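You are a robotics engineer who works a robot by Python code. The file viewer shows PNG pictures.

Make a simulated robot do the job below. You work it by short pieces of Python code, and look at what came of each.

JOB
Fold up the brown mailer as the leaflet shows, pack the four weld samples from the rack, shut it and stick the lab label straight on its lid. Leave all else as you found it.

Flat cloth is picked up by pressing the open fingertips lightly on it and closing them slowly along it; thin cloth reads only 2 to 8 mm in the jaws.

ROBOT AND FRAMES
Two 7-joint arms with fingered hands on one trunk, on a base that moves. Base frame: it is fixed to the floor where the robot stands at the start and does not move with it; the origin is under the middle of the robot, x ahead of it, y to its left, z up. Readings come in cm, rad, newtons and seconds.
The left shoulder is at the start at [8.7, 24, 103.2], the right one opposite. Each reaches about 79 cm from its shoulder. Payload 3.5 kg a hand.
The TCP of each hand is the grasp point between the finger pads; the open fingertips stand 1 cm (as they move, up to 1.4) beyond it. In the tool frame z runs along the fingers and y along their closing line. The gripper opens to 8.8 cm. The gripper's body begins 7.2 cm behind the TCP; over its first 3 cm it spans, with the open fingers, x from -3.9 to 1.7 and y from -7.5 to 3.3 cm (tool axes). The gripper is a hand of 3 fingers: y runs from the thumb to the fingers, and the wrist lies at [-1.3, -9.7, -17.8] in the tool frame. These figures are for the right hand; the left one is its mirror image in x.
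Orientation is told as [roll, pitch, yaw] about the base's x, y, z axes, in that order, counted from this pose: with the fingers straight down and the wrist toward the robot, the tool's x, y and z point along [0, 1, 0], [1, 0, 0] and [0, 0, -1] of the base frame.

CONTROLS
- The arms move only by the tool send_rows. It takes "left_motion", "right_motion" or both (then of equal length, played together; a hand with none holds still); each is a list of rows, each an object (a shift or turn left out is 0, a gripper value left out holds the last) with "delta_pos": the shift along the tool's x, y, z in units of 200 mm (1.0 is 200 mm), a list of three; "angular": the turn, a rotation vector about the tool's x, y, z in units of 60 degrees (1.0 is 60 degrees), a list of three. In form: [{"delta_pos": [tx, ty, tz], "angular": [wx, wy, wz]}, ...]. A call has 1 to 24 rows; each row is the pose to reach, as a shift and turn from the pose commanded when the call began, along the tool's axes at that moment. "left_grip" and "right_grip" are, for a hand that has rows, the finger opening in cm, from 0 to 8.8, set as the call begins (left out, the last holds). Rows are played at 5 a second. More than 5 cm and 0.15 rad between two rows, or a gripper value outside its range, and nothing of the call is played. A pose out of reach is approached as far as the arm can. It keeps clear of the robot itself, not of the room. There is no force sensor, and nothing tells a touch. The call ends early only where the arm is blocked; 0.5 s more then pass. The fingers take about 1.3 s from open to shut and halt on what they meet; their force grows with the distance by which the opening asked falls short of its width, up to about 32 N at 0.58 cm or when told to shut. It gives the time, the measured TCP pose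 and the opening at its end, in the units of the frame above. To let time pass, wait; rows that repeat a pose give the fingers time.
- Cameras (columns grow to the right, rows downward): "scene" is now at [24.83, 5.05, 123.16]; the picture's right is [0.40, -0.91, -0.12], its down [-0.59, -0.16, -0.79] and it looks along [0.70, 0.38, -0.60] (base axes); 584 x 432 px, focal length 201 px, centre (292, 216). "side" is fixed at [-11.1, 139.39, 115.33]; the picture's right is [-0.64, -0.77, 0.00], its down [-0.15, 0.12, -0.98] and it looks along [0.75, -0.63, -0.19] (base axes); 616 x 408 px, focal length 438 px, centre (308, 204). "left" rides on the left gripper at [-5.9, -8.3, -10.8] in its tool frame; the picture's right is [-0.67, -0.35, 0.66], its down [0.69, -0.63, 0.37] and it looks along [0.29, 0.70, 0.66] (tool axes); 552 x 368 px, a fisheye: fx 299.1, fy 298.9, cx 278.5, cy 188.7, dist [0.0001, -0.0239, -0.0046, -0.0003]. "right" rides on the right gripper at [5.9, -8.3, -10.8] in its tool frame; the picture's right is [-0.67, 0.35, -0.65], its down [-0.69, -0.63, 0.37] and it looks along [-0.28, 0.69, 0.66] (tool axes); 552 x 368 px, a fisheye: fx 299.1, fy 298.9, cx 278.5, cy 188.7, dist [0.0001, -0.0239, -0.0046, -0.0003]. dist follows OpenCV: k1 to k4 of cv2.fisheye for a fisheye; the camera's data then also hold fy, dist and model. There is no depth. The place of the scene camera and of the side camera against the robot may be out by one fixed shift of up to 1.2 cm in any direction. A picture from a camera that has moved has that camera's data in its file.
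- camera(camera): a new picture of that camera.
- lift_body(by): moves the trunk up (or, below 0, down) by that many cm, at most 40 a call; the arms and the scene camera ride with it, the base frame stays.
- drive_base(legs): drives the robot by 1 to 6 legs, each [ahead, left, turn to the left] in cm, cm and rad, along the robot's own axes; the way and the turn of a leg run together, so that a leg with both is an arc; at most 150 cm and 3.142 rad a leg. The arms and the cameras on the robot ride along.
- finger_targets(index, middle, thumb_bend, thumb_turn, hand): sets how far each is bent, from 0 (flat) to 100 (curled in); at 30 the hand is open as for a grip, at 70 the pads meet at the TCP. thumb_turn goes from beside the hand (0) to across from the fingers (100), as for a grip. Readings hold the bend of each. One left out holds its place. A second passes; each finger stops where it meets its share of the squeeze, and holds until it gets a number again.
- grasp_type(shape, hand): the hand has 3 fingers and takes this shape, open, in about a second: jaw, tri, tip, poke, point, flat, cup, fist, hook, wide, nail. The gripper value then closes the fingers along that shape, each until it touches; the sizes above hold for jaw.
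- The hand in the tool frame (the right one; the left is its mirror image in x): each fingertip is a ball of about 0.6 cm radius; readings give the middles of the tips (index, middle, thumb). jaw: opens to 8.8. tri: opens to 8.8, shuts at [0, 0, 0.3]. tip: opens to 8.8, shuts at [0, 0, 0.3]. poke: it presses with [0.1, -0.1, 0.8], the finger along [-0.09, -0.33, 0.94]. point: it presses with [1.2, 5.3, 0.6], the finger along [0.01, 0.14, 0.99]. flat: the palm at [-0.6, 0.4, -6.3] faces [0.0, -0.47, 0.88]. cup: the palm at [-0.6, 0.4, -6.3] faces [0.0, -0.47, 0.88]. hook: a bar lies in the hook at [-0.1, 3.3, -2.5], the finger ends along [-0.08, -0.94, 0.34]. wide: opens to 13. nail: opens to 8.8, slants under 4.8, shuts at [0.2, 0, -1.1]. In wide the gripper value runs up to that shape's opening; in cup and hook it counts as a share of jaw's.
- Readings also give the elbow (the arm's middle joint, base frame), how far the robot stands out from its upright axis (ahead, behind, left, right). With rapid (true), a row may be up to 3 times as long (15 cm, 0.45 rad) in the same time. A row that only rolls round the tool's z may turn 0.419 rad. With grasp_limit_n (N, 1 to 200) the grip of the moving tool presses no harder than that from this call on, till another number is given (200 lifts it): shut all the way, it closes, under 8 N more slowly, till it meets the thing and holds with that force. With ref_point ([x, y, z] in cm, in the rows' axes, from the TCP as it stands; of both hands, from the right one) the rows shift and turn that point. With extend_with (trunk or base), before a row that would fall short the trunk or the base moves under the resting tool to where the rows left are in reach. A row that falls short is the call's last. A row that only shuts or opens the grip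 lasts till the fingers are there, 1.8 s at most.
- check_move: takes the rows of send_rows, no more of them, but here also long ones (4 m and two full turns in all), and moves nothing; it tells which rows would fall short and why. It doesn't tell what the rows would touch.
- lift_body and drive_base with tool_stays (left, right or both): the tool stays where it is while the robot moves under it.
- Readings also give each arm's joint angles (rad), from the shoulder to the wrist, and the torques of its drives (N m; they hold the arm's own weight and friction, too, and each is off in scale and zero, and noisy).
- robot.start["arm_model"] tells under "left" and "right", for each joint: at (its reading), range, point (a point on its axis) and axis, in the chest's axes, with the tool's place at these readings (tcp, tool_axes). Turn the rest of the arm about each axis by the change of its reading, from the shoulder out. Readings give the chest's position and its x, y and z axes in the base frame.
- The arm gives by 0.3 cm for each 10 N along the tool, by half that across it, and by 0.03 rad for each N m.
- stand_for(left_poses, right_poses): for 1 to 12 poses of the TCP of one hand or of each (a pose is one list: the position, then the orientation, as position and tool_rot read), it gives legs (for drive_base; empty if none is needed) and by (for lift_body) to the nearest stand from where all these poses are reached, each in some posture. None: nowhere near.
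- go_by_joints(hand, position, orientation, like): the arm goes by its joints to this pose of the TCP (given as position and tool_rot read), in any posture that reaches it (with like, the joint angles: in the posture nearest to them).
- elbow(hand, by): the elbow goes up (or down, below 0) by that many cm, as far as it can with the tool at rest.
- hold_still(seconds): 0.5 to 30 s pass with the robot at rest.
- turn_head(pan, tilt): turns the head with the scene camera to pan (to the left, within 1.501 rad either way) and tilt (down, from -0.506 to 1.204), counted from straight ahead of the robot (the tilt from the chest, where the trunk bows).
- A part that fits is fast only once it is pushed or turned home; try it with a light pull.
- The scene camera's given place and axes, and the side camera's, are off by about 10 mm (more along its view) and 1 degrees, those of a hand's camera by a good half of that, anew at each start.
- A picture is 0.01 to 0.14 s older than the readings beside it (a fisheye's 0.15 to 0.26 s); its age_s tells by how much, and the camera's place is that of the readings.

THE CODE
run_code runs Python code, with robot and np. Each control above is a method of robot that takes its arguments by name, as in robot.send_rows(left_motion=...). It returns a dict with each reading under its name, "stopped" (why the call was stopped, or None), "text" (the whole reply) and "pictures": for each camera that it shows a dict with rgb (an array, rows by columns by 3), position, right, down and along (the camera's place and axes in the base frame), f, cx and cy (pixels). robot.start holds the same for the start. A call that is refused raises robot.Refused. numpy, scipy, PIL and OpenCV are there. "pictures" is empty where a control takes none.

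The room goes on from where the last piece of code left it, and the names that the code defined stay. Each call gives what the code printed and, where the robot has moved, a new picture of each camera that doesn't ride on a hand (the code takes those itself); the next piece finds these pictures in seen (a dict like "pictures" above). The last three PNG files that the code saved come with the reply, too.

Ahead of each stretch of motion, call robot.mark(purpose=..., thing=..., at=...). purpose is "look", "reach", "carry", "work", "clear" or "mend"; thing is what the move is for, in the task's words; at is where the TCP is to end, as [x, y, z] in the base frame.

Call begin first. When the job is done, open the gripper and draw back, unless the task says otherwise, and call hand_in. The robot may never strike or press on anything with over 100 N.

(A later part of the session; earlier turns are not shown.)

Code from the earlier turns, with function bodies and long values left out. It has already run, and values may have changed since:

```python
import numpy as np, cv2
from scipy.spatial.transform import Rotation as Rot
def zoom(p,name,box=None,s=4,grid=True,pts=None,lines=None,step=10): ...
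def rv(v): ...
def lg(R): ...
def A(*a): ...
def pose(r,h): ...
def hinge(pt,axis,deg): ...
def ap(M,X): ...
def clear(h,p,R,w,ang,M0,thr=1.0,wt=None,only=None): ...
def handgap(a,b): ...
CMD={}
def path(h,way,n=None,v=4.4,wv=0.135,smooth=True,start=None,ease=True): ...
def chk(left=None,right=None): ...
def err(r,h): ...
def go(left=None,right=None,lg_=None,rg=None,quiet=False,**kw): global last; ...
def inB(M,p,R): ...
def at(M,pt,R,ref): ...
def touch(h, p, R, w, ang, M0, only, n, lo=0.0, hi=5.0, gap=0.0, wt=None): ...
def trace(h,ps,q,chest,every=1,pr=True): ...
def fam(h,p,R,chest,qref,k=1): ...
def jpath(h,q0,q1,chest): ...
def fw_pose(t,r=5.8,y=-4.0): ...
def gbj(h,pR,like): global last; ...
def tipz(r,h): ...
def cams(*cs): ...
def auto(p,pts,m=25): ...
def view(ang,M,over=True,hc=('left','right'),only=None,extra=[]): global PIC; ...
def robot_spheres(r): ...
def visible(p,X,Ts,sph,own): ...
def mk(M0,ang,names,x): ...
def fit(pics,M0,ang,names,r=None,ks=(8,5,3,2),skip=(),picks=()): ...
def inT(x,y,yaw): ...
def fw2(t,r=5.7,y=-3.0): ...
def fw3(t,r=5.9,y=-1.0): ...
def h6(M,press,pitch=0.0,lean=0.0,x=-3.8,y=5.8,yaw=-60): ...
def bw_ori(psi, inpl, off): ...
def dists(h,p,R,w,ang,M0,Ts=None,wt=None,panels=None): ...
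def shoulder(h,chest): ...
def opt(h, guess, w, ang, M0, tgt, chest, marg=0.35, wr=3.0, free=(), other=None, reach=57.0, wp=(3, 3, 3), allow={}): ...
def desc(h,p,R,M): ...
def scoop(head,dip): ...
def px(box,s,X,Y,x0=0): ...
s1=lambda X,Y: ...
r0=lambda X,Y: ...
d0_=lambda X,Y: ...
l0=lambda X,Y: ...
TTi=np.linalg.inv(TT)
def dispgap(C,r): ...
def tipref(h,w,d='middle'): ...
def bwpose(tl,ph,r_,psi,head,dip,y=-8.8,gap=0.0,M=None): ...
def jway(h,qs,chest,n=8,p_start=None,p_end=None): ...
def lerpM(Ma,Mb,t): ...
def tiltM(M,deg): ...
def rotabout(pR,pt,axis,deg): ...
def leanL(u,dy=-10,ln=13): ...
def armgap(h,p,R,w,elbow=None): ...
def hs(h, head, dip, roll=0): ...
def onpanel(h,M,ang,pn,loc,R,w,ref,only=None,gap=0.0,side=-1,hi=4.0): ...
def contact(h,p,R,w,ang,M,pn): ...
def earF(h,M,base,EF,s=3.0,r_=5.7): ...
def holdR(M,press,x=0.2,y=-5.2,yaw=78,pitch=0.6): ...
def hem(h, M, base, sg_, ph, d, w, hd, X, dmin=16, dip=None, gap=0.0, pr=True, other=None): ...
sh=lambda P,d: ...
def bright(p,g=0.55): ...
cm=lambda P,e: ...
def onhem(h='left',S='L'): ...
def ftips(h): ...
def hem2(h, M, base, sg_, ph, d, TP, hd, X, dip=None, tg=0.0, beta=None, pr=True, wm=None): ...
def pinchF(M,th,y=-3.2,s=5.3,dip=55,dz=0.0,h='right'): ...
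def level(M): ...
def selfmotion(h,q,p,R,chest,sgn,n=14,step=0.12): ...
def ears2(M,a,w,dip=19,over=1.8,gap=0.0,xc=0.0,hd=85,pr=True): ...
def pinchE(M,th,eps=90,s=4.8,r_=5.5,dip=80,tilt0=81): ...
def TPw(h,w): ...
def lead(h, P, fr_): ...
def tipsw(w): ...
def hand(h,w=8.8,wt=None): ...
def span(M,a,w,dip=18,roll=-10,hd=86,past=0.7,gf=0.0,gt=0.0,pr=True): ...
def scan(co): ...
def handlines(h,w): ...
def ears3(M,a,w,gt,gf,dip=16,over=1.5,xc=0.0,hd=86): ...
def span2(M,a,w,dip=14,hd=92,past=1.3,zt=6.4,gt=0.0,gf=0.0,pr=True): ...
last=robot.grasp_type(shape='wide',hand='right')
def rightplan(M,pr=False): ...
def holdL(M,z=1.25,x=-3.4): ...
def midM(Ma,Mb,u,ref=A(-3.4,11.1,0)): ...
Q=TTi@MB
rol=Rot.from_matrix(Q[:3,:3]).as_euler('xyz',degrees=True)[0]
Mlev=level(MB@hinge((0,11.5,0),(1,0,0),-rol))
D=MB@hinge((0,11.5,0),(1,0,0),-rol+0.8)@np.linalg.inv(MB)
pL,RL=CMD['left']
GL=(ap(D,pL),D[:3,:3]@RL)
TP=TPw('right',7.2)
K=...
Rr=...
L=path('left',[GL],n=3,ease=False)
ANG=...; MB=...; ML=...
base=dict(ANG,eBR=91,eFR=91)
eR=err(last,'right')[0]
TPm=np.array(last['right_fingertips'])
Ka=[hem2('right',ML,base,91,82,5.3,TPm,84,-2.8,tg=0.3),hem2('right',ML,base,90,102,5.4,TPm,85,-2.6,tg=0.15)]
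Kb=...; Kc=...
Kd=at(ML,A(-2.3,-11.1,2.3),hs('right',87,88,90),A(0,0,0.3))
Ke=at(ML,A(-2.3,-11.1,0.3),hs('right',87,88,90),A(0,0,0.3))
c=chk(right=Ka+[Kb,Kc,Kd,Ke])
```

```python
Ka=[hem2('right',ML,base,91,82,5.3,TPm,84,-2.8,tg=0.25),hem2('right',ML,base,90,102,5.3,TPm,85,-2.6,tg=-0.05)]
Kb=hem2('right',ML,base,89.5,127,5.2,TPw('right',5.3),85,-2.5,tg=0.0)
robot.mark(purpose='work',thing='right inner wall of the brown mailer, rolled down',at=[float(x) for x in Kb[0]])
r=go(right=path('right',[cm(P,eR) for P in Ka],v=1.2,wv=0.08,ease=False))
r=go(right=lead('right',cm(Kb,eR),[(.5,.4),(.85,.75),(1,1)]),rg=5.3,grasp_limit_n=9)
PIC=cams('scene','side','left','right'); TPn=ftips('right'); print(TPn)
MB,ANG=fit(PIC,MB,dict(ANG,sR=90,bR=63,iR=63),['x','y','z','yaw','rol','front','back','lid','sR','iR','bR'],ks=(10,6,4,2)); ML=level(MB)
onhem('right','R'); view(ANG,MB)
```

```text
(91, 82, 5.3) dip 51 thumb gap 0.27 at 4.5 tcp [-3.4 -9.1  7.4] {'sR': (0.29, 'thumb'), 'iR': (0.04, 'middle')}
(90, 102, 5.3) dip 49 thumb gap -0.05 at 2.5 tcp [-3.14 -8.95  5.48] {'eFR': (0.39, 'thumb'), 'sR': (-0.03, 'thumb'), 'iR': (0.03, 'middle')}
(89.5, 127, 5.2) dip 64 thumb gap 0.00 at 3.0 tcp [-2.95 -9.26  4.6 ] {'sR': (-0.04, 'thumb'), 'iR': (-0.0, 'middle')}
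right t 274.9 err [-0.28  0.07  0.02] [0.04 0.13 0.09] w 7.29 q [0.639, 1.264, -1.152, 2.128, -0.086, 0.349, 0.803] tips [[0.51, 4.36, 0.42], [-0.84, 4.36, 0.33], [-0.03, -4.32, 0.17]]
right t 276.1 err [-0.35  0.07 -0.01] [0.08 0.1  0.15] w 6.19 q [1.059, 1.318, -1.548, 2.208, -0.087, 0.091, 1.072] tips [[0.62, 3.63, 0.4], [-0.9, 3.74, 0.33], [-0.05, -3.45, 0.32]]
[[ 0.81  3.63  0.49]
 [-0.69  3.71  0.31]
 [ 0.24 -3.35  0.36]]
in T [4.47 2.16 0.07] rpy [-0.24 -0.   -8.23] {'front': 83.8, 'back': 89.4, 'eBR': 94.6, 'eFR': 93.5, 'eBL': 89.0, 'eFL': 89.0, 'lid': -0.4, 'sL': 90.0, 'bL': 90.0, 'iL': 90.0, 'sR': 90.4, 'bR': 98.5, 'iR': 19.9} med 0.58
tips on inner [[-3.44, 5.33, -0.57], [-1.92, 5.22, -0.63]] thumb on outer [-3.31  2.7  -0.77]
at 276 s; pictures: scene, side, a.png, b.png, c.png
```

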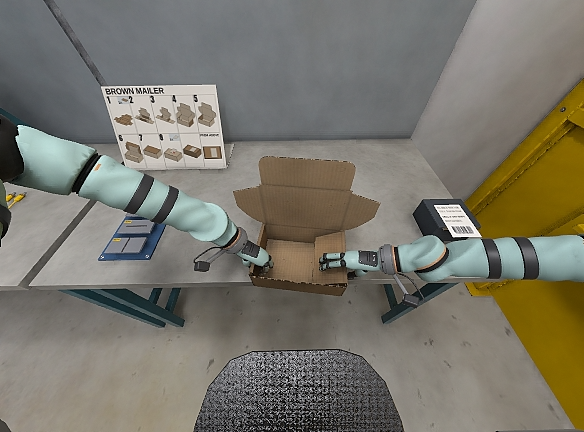

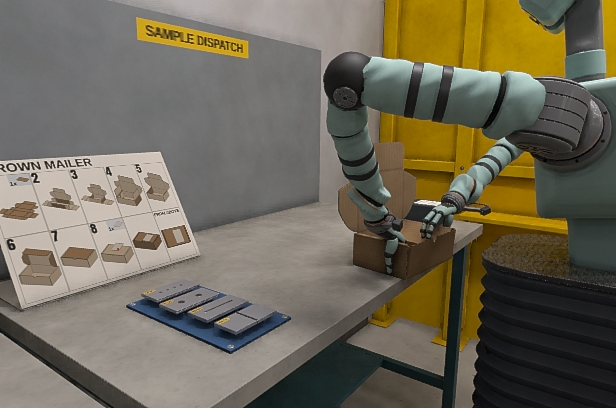

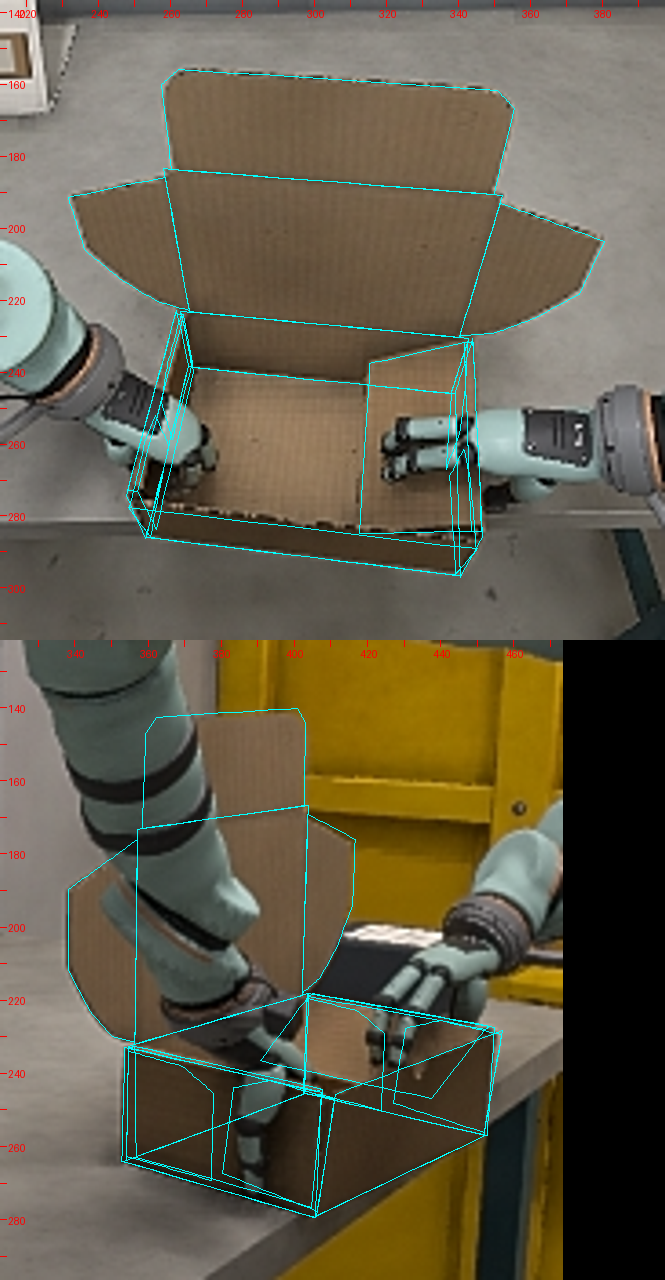

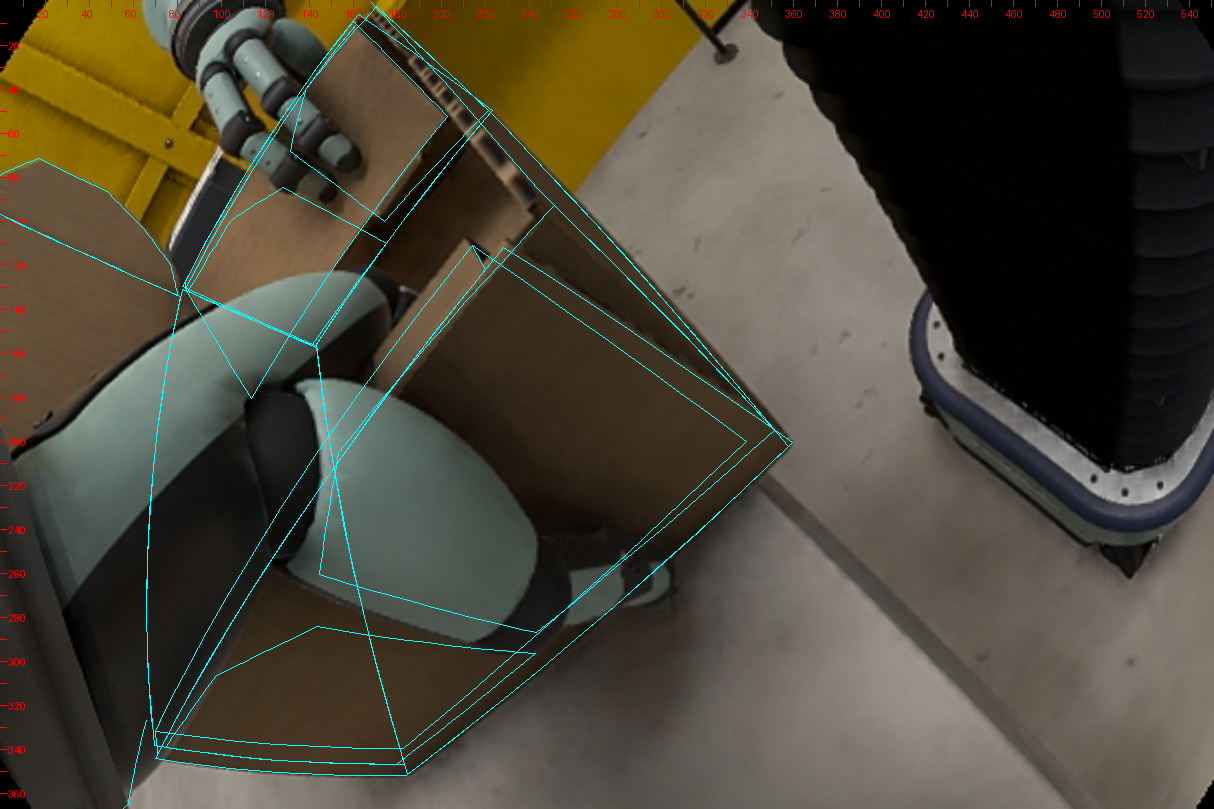

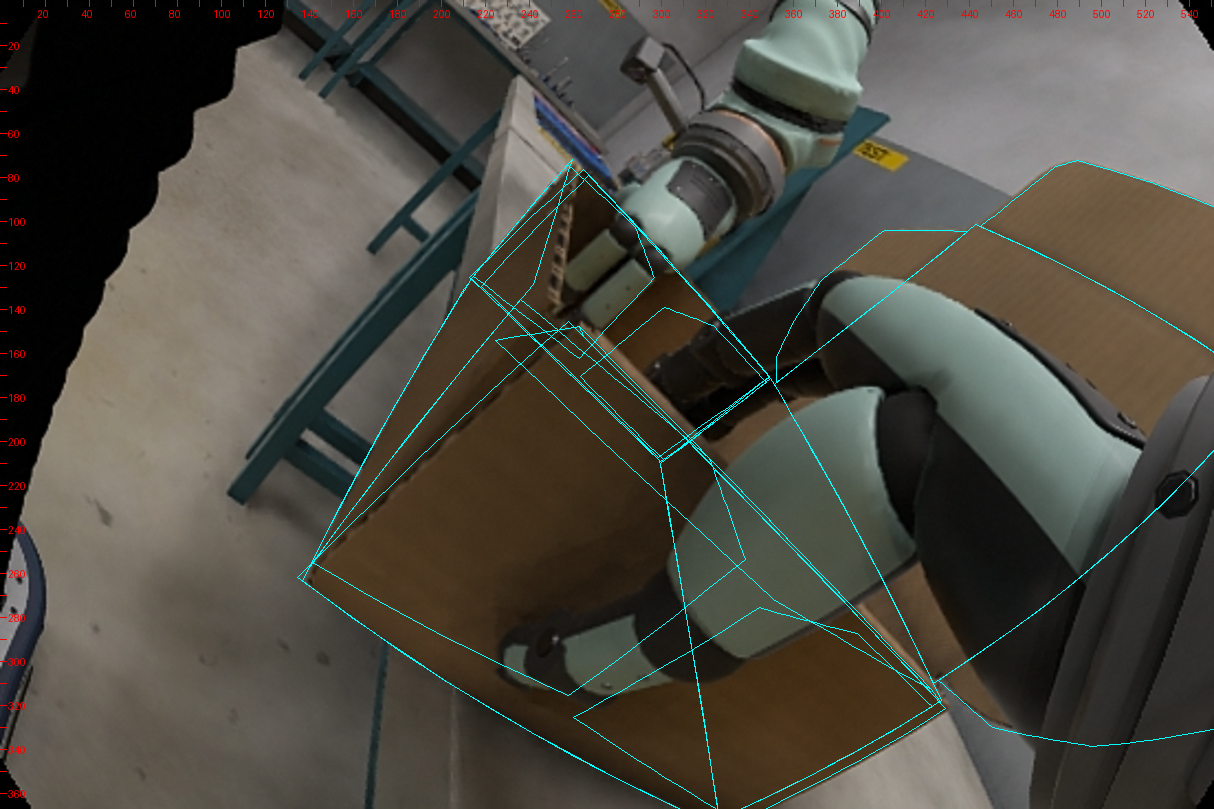

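```python
eR=err(last,'right')[0]; base=dict(ANG,eBR=91,eFR=91,front=85.5)
Kc=hem2('right',ML,base,89.5,152,5.15,TPw('right',3.2),86,-2.5,tg=0.0)
Rr=lead('right',cm(Kc,eR),[(.25,.25),(.55,.55),(.85,.85),(1,1)]); c=chk(right=Rr)
if 'every row' in c['text']:
    r=go(right=Rr,rg=3.2,grasp_limit_n=14)
    PIC=cams('scene','side','left','right'); TPn=ftips('right'); print(TPn)
    MB,ANG=fit(PIC,MB,dict(ANG,sR=90,bR=75,iR=75,front=85.5),['x','y','z','yaw','rol','back','lid','sR','iR'],ks=(10,6,4,2)); ML=level(MB)
    onhem('right','R')
    zoom(PIC['scene'],'a.png',(240,205,400,305),8); zoom(bright(PIC['left']),'b.png',(60,0,280,170),6); zoom(bright(PIC['right']),'c.png',(120,40,460,368),3.5)
```

```text
(89.5, 152, 5.15) dip 81 thumb gap 0.00 at 3.4 tcp [-2.84 -9.93  3.94] {'sR': (-0.02, 'thumb'), 'iR': (0.0, 'middle')}
every row is in reach
right fingertips at the last pose, as now bent (base frame): [[51.4, 43.6, 84.2], [52.9, 43.7, 84.3], [52.1, 36.7, 83.2]]
right t 277.4 err [-0.24  0.27  0.01] [-0.12  0.11 -0.27] w 3.96 q [1.682, 1.178, -2.129, 2.246, 0.106, -0.126, 1.246] tips [[0.44, 2.69, 0.36], [-0.92, 2.82, 0.31], [-0.04, -2.32, 0.31]]
[[ 0.72  1.93  0.4 ]
 [-0.68  2.01  0.32]
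 [ 0.21 -2.01  0.29]]
in T [4.41 2.15 0.07] rpy [-0.24  0.   -8.17] {'front': 85.5, 'back': 89.1, 'eBR': 94.6, 'eFR': 93.5, 'eBL': 89.0, 'eFL': 89.0, 'lid': -0.1, 'sL': 90.0, 'bL': 90.0, 'iL': 90.0, 'sR': 89.4, 'bR': 75.0, 'iR': 67.4} med 0.6
tips on inner [[-2.9, 5.65, -0.47], [-1.53, 5.61, -0.52]] thumb on outer [-2.79  3.28 -0.54]
at 278 s; pictures: scene, side, a.png, b.png, c.png
```

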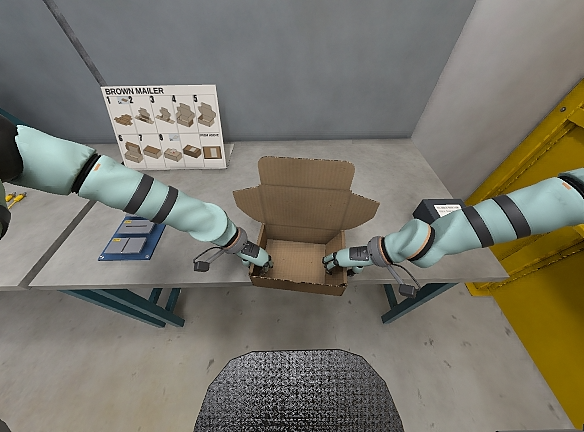

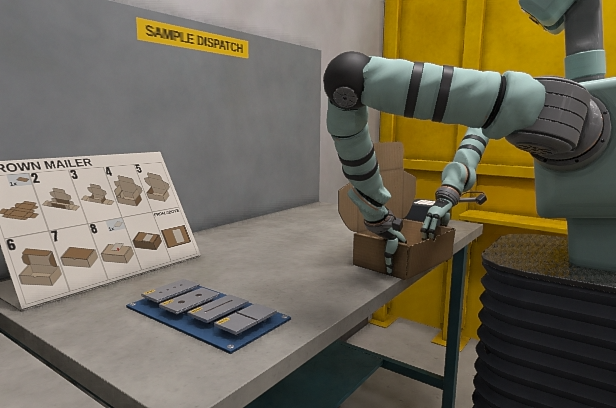

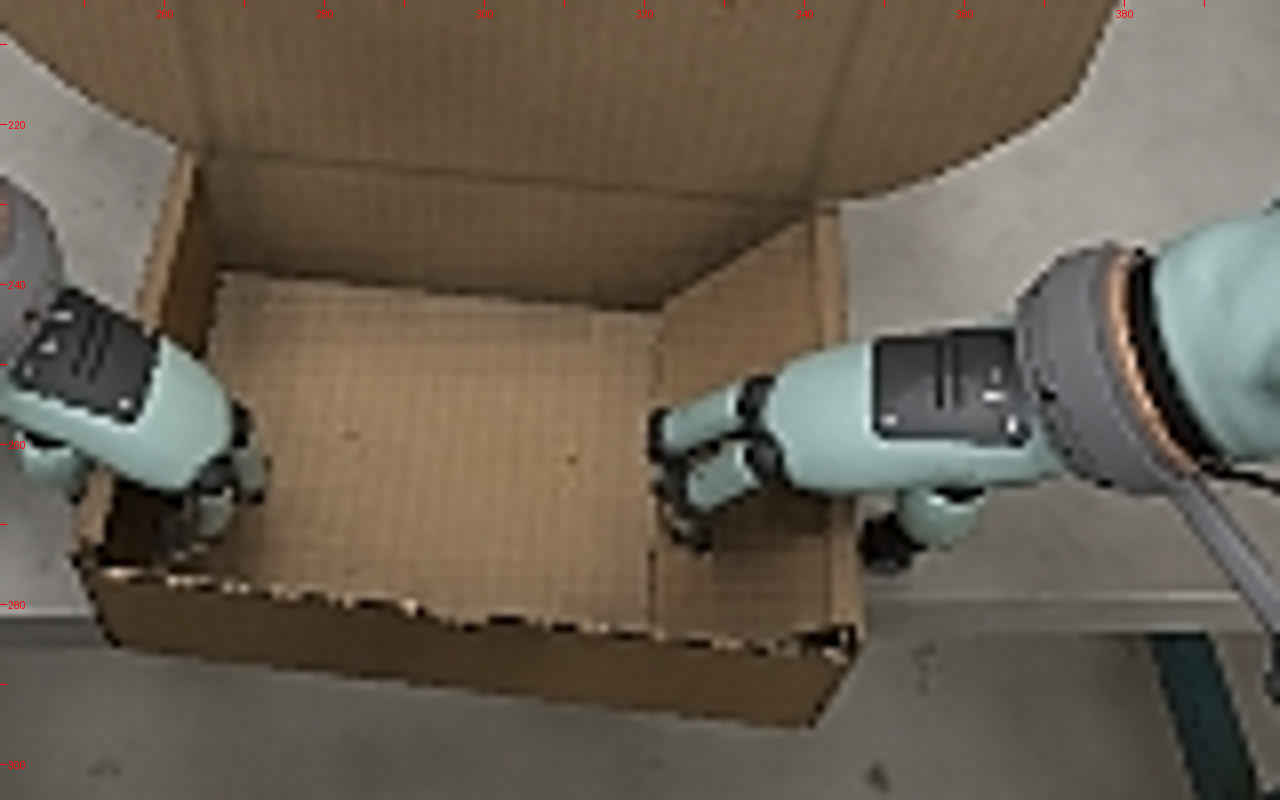

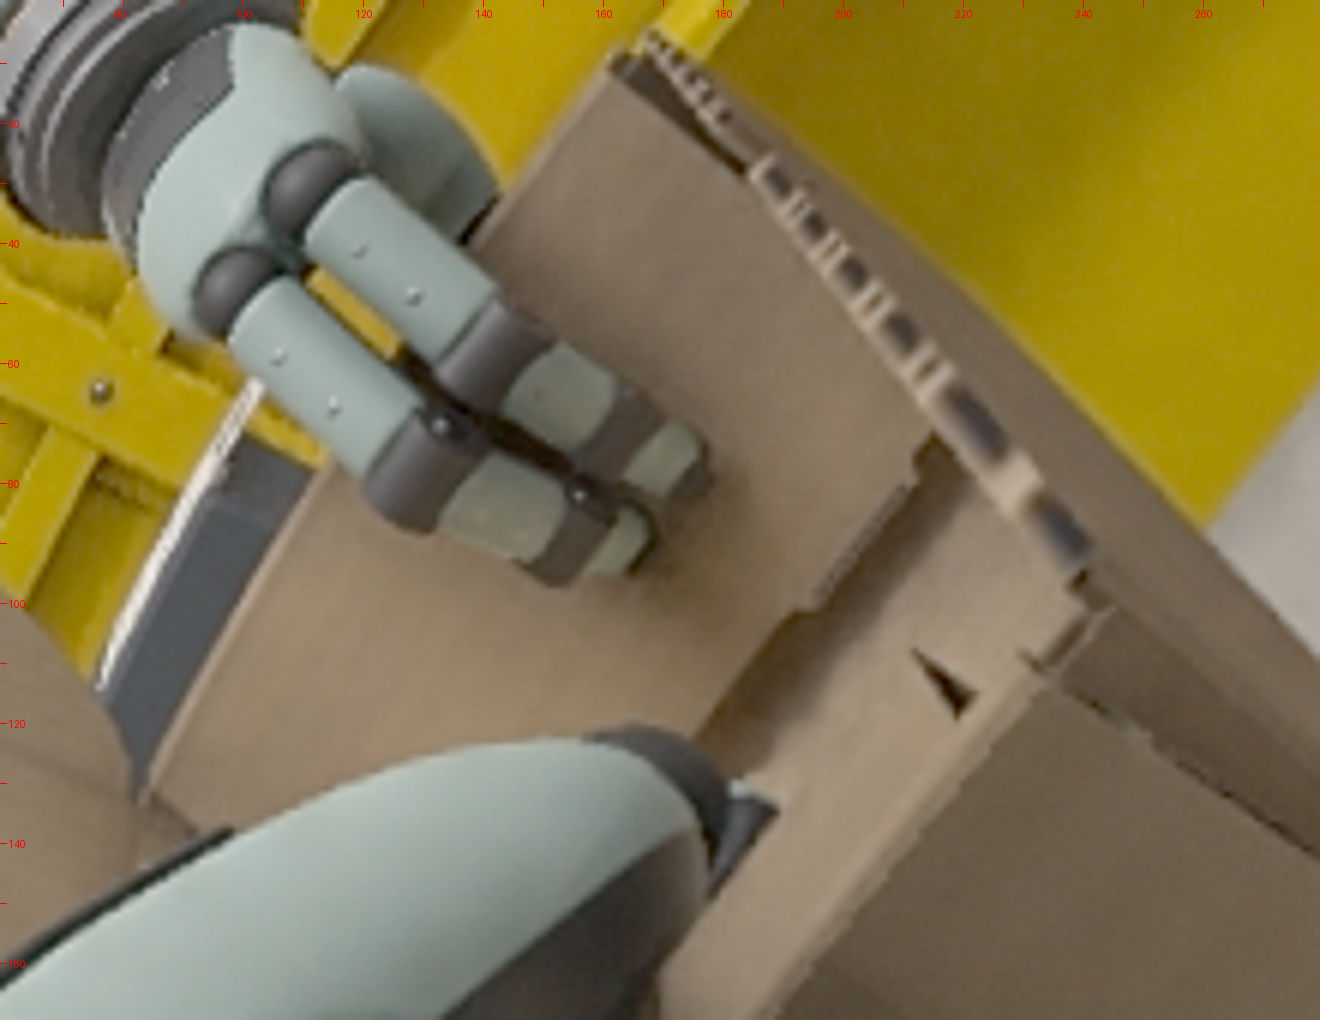

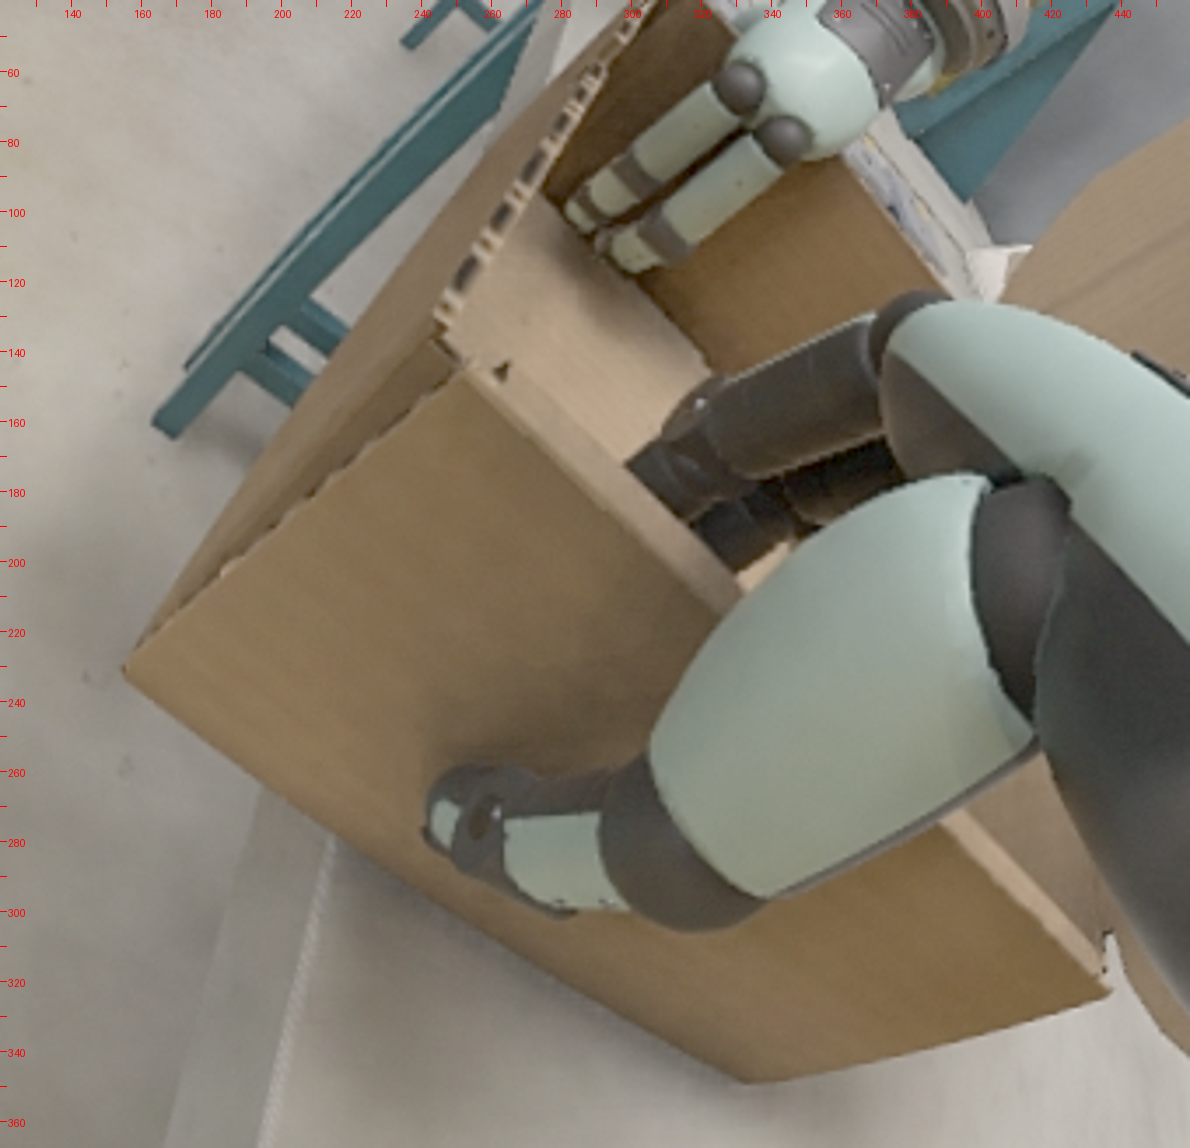

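```python
eR=err(last,'right')[0]
Kd=at(ML,A(-2.3,-11.1,3.1),hs('right',87,87,90),A(0,0,0.3))
Rr=lead('right',cm(Kd,eR),[(.55,.45),(.9,.85),(1,1),(1,1)]); c=chk(right=Rr)
if 'every row' in c['text']:
    robot.mark(purpose='work',thing='right inner wall of the brown mailer, pressed against the ears',at=[float(x) for x in Kd[0]])
    r=go(right=Rr,rg=0.0,grasp_limit_n=30)
    PIC=cams('scene','side','left','right'); TPn=ftips('right'); print(TPn)
    PIC=cams('scene','side','left','right')
    zoom(PIC['scene'],'a.png',(240,205,400,305),8); zoom(bright(PIC['left']),'b.png',(60,0,280,170),6); zoom(bright(PIC['right']),'c.png',(120,40,460,368),3.5)
```

```text
every row is in reach
right fingertips at the last pose, as now bent (base frame): [[52.0, 40.5, 83.3], [53.4, 40.7, 83.3], [52.6, 36.6, 83.2]]
right t 279.7 err [-0.29  0.51  0.26] [ 0.68 -0.26  0.18] w 2.3 q [1.826, 1.115, -2.271, 2.232, 0.155, -0.115, 1.248] tips [[0.6, 1.8, 0.32], [-0.92, 1.98, 0.27], [0.17, -1.21, 0.08]]
[[ 0.78  1.83  0.33]
 [-0.73  1.96  0.34]
 [ 0.3  -1.19  0.18]]
at 280 s; pictures: scene, side, a.png, b.png, c.png
```

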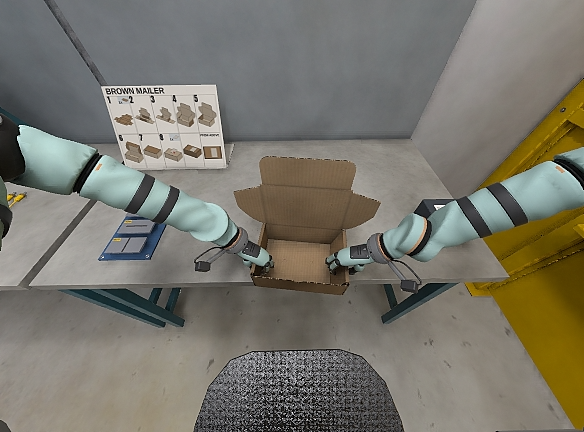

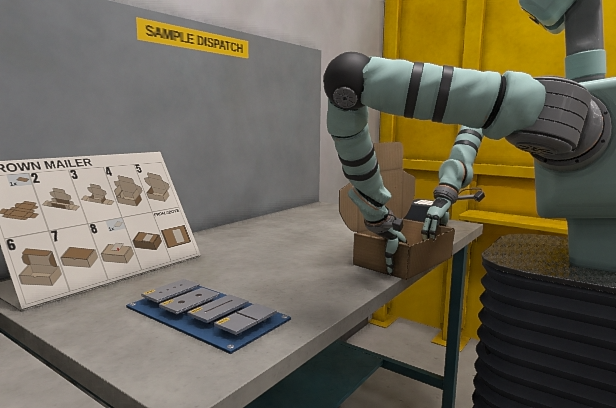

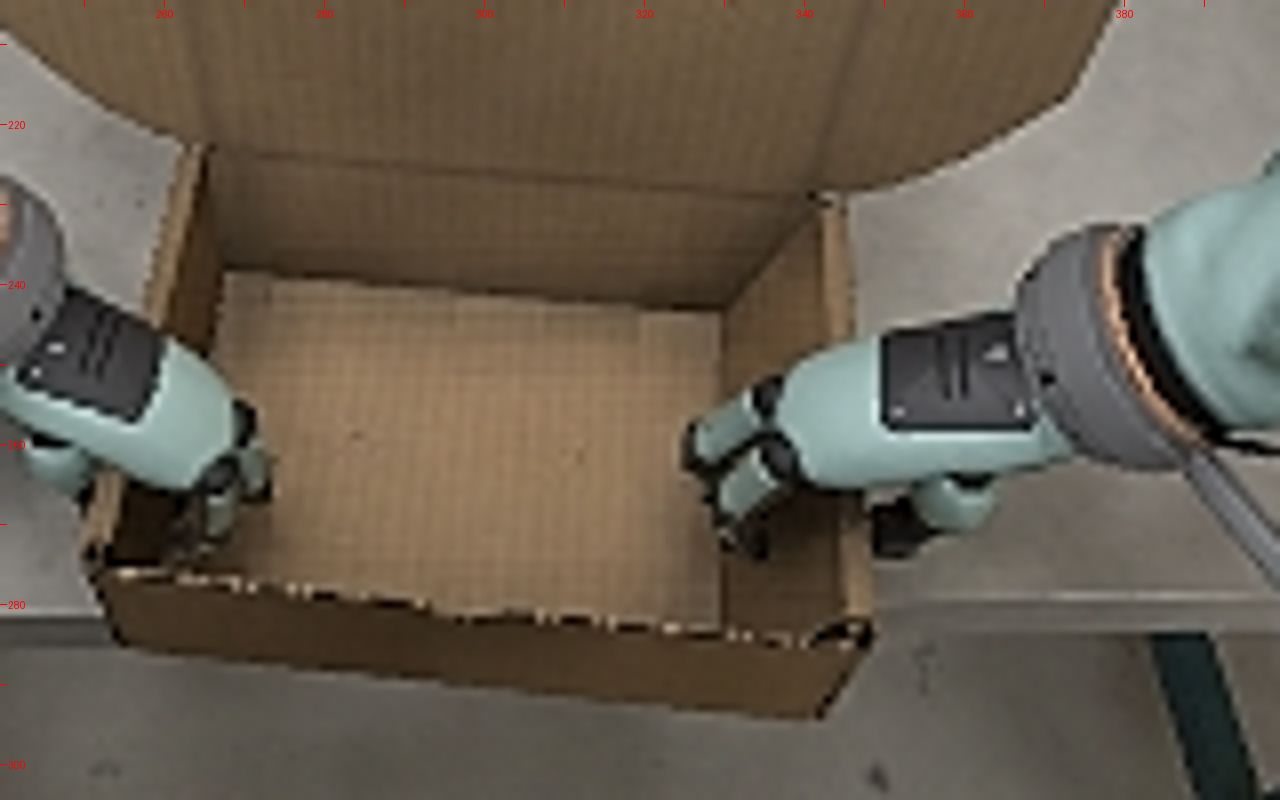

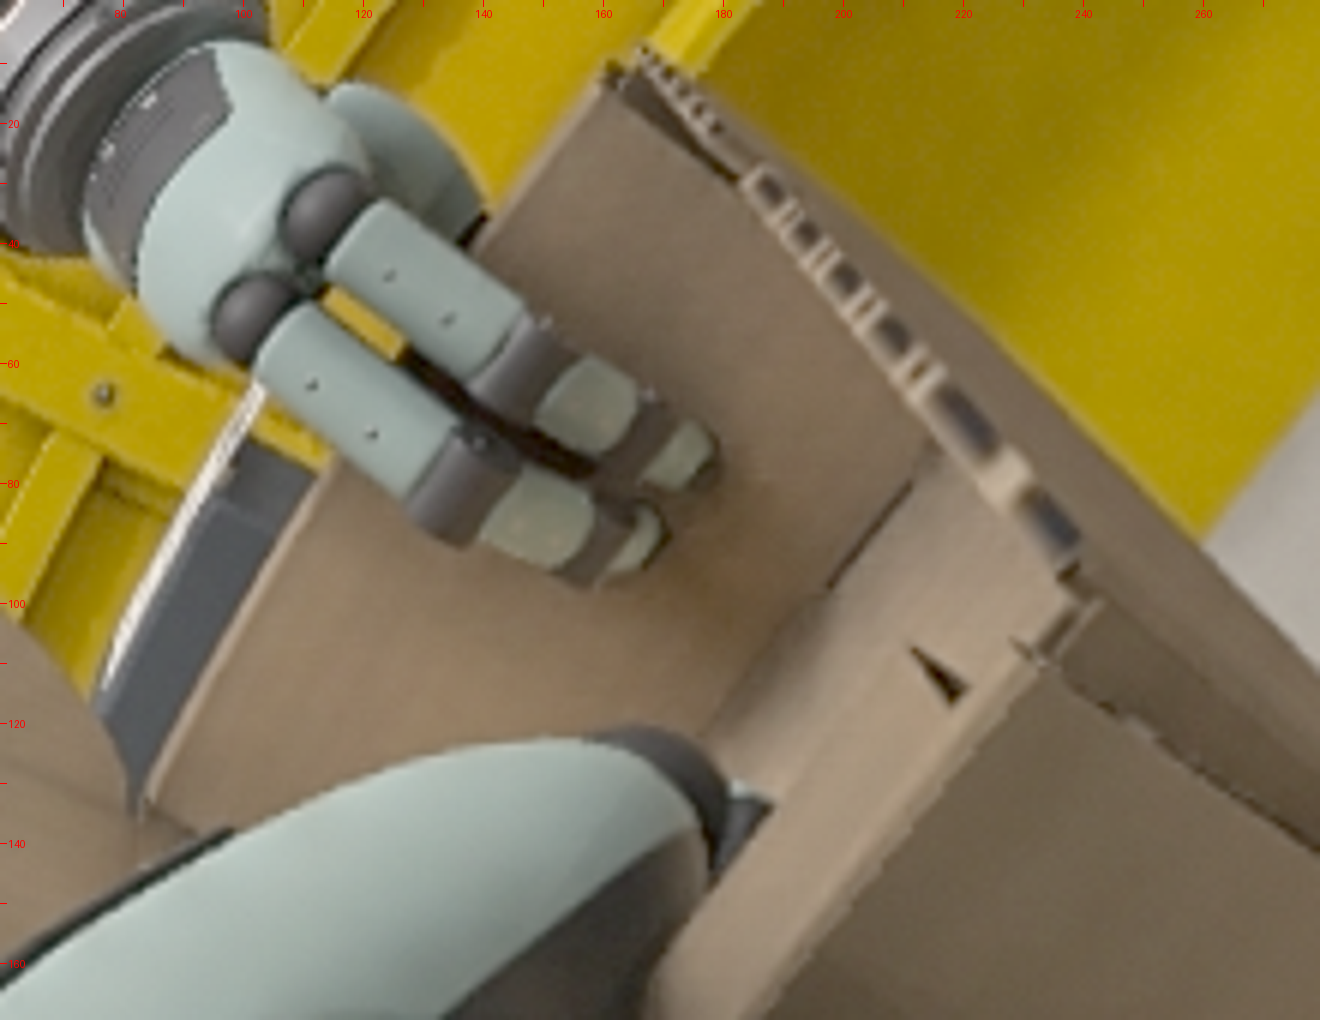

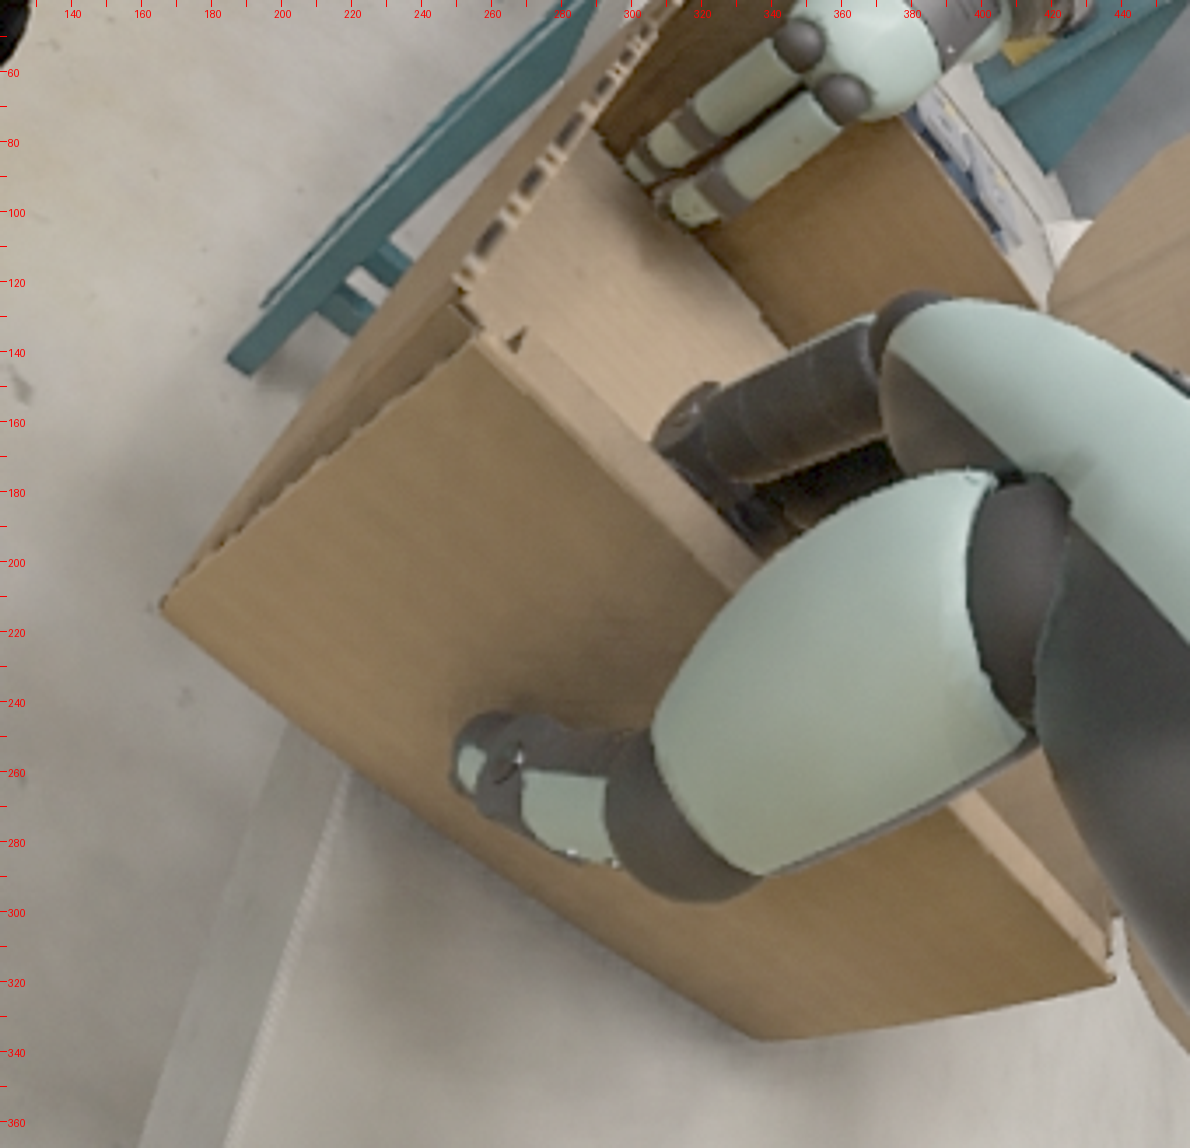

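```python
pC,RC=CMD['right']; th=pC+RC@A(0,-1.2,0.1)
def pitchR(deg,up):
    Qm=rv(ML[:3,0]*np.radians(deg)); return (th+Qm@(pC-th)+A(0,0,up),Qm@RC)
print(desc('right',*pitchR(8,0),ML))
Rr=[pitchR(4,0.3),pitchR(8,0.4),pitchR(9,0.4)]; c=chk(right=Rr)
if 'every row' in c['text']:
    r=go(right=Rr)
    PIC=cams('scene','side','left','right'); TPn=ftips('right'); print(TPn)
    PIC=cams('scene','side','left','right')
    zoom(PIC['scene'],'a.png',(240,205,400,305),8); zoom(bright(PIC['left']),'b.png',(60,0,280,170),6); zoom(bright(PIC['right']),'c.png',(120,40,460,368),3.5)
```

```text
('head 89 dip 79 y', array([0.05, 0.98, 0.19]), 'wr', array([ -0., -22.,  19.]))
every row is in reach
right fingertips at the last pose, as now bent (base frame): [[51.9, 40.4, 84.2], [53.4, 40.5, 84.2], [52.5, 37.4, 83.7]]
right t 280.8 err [-0.22 -0.   -0.07] [-0.19  0.08 -0.06] w 1.51 q [1.614, 1.255, -2.089, 2.222, 0.049, -0.003, 1.164] tips [[0.8, 0.86, 0.3], [-0.88, 1.11, 0.05], [0.1, -0.59, 0.0]]
[[ 1.02  0.96  0.24]
 [-0.69  1.11  0.15]
 [ 0.28 -0.58  0.11]]
at 281 s; pictures: scene, side, a.png, b.png, c.png
```

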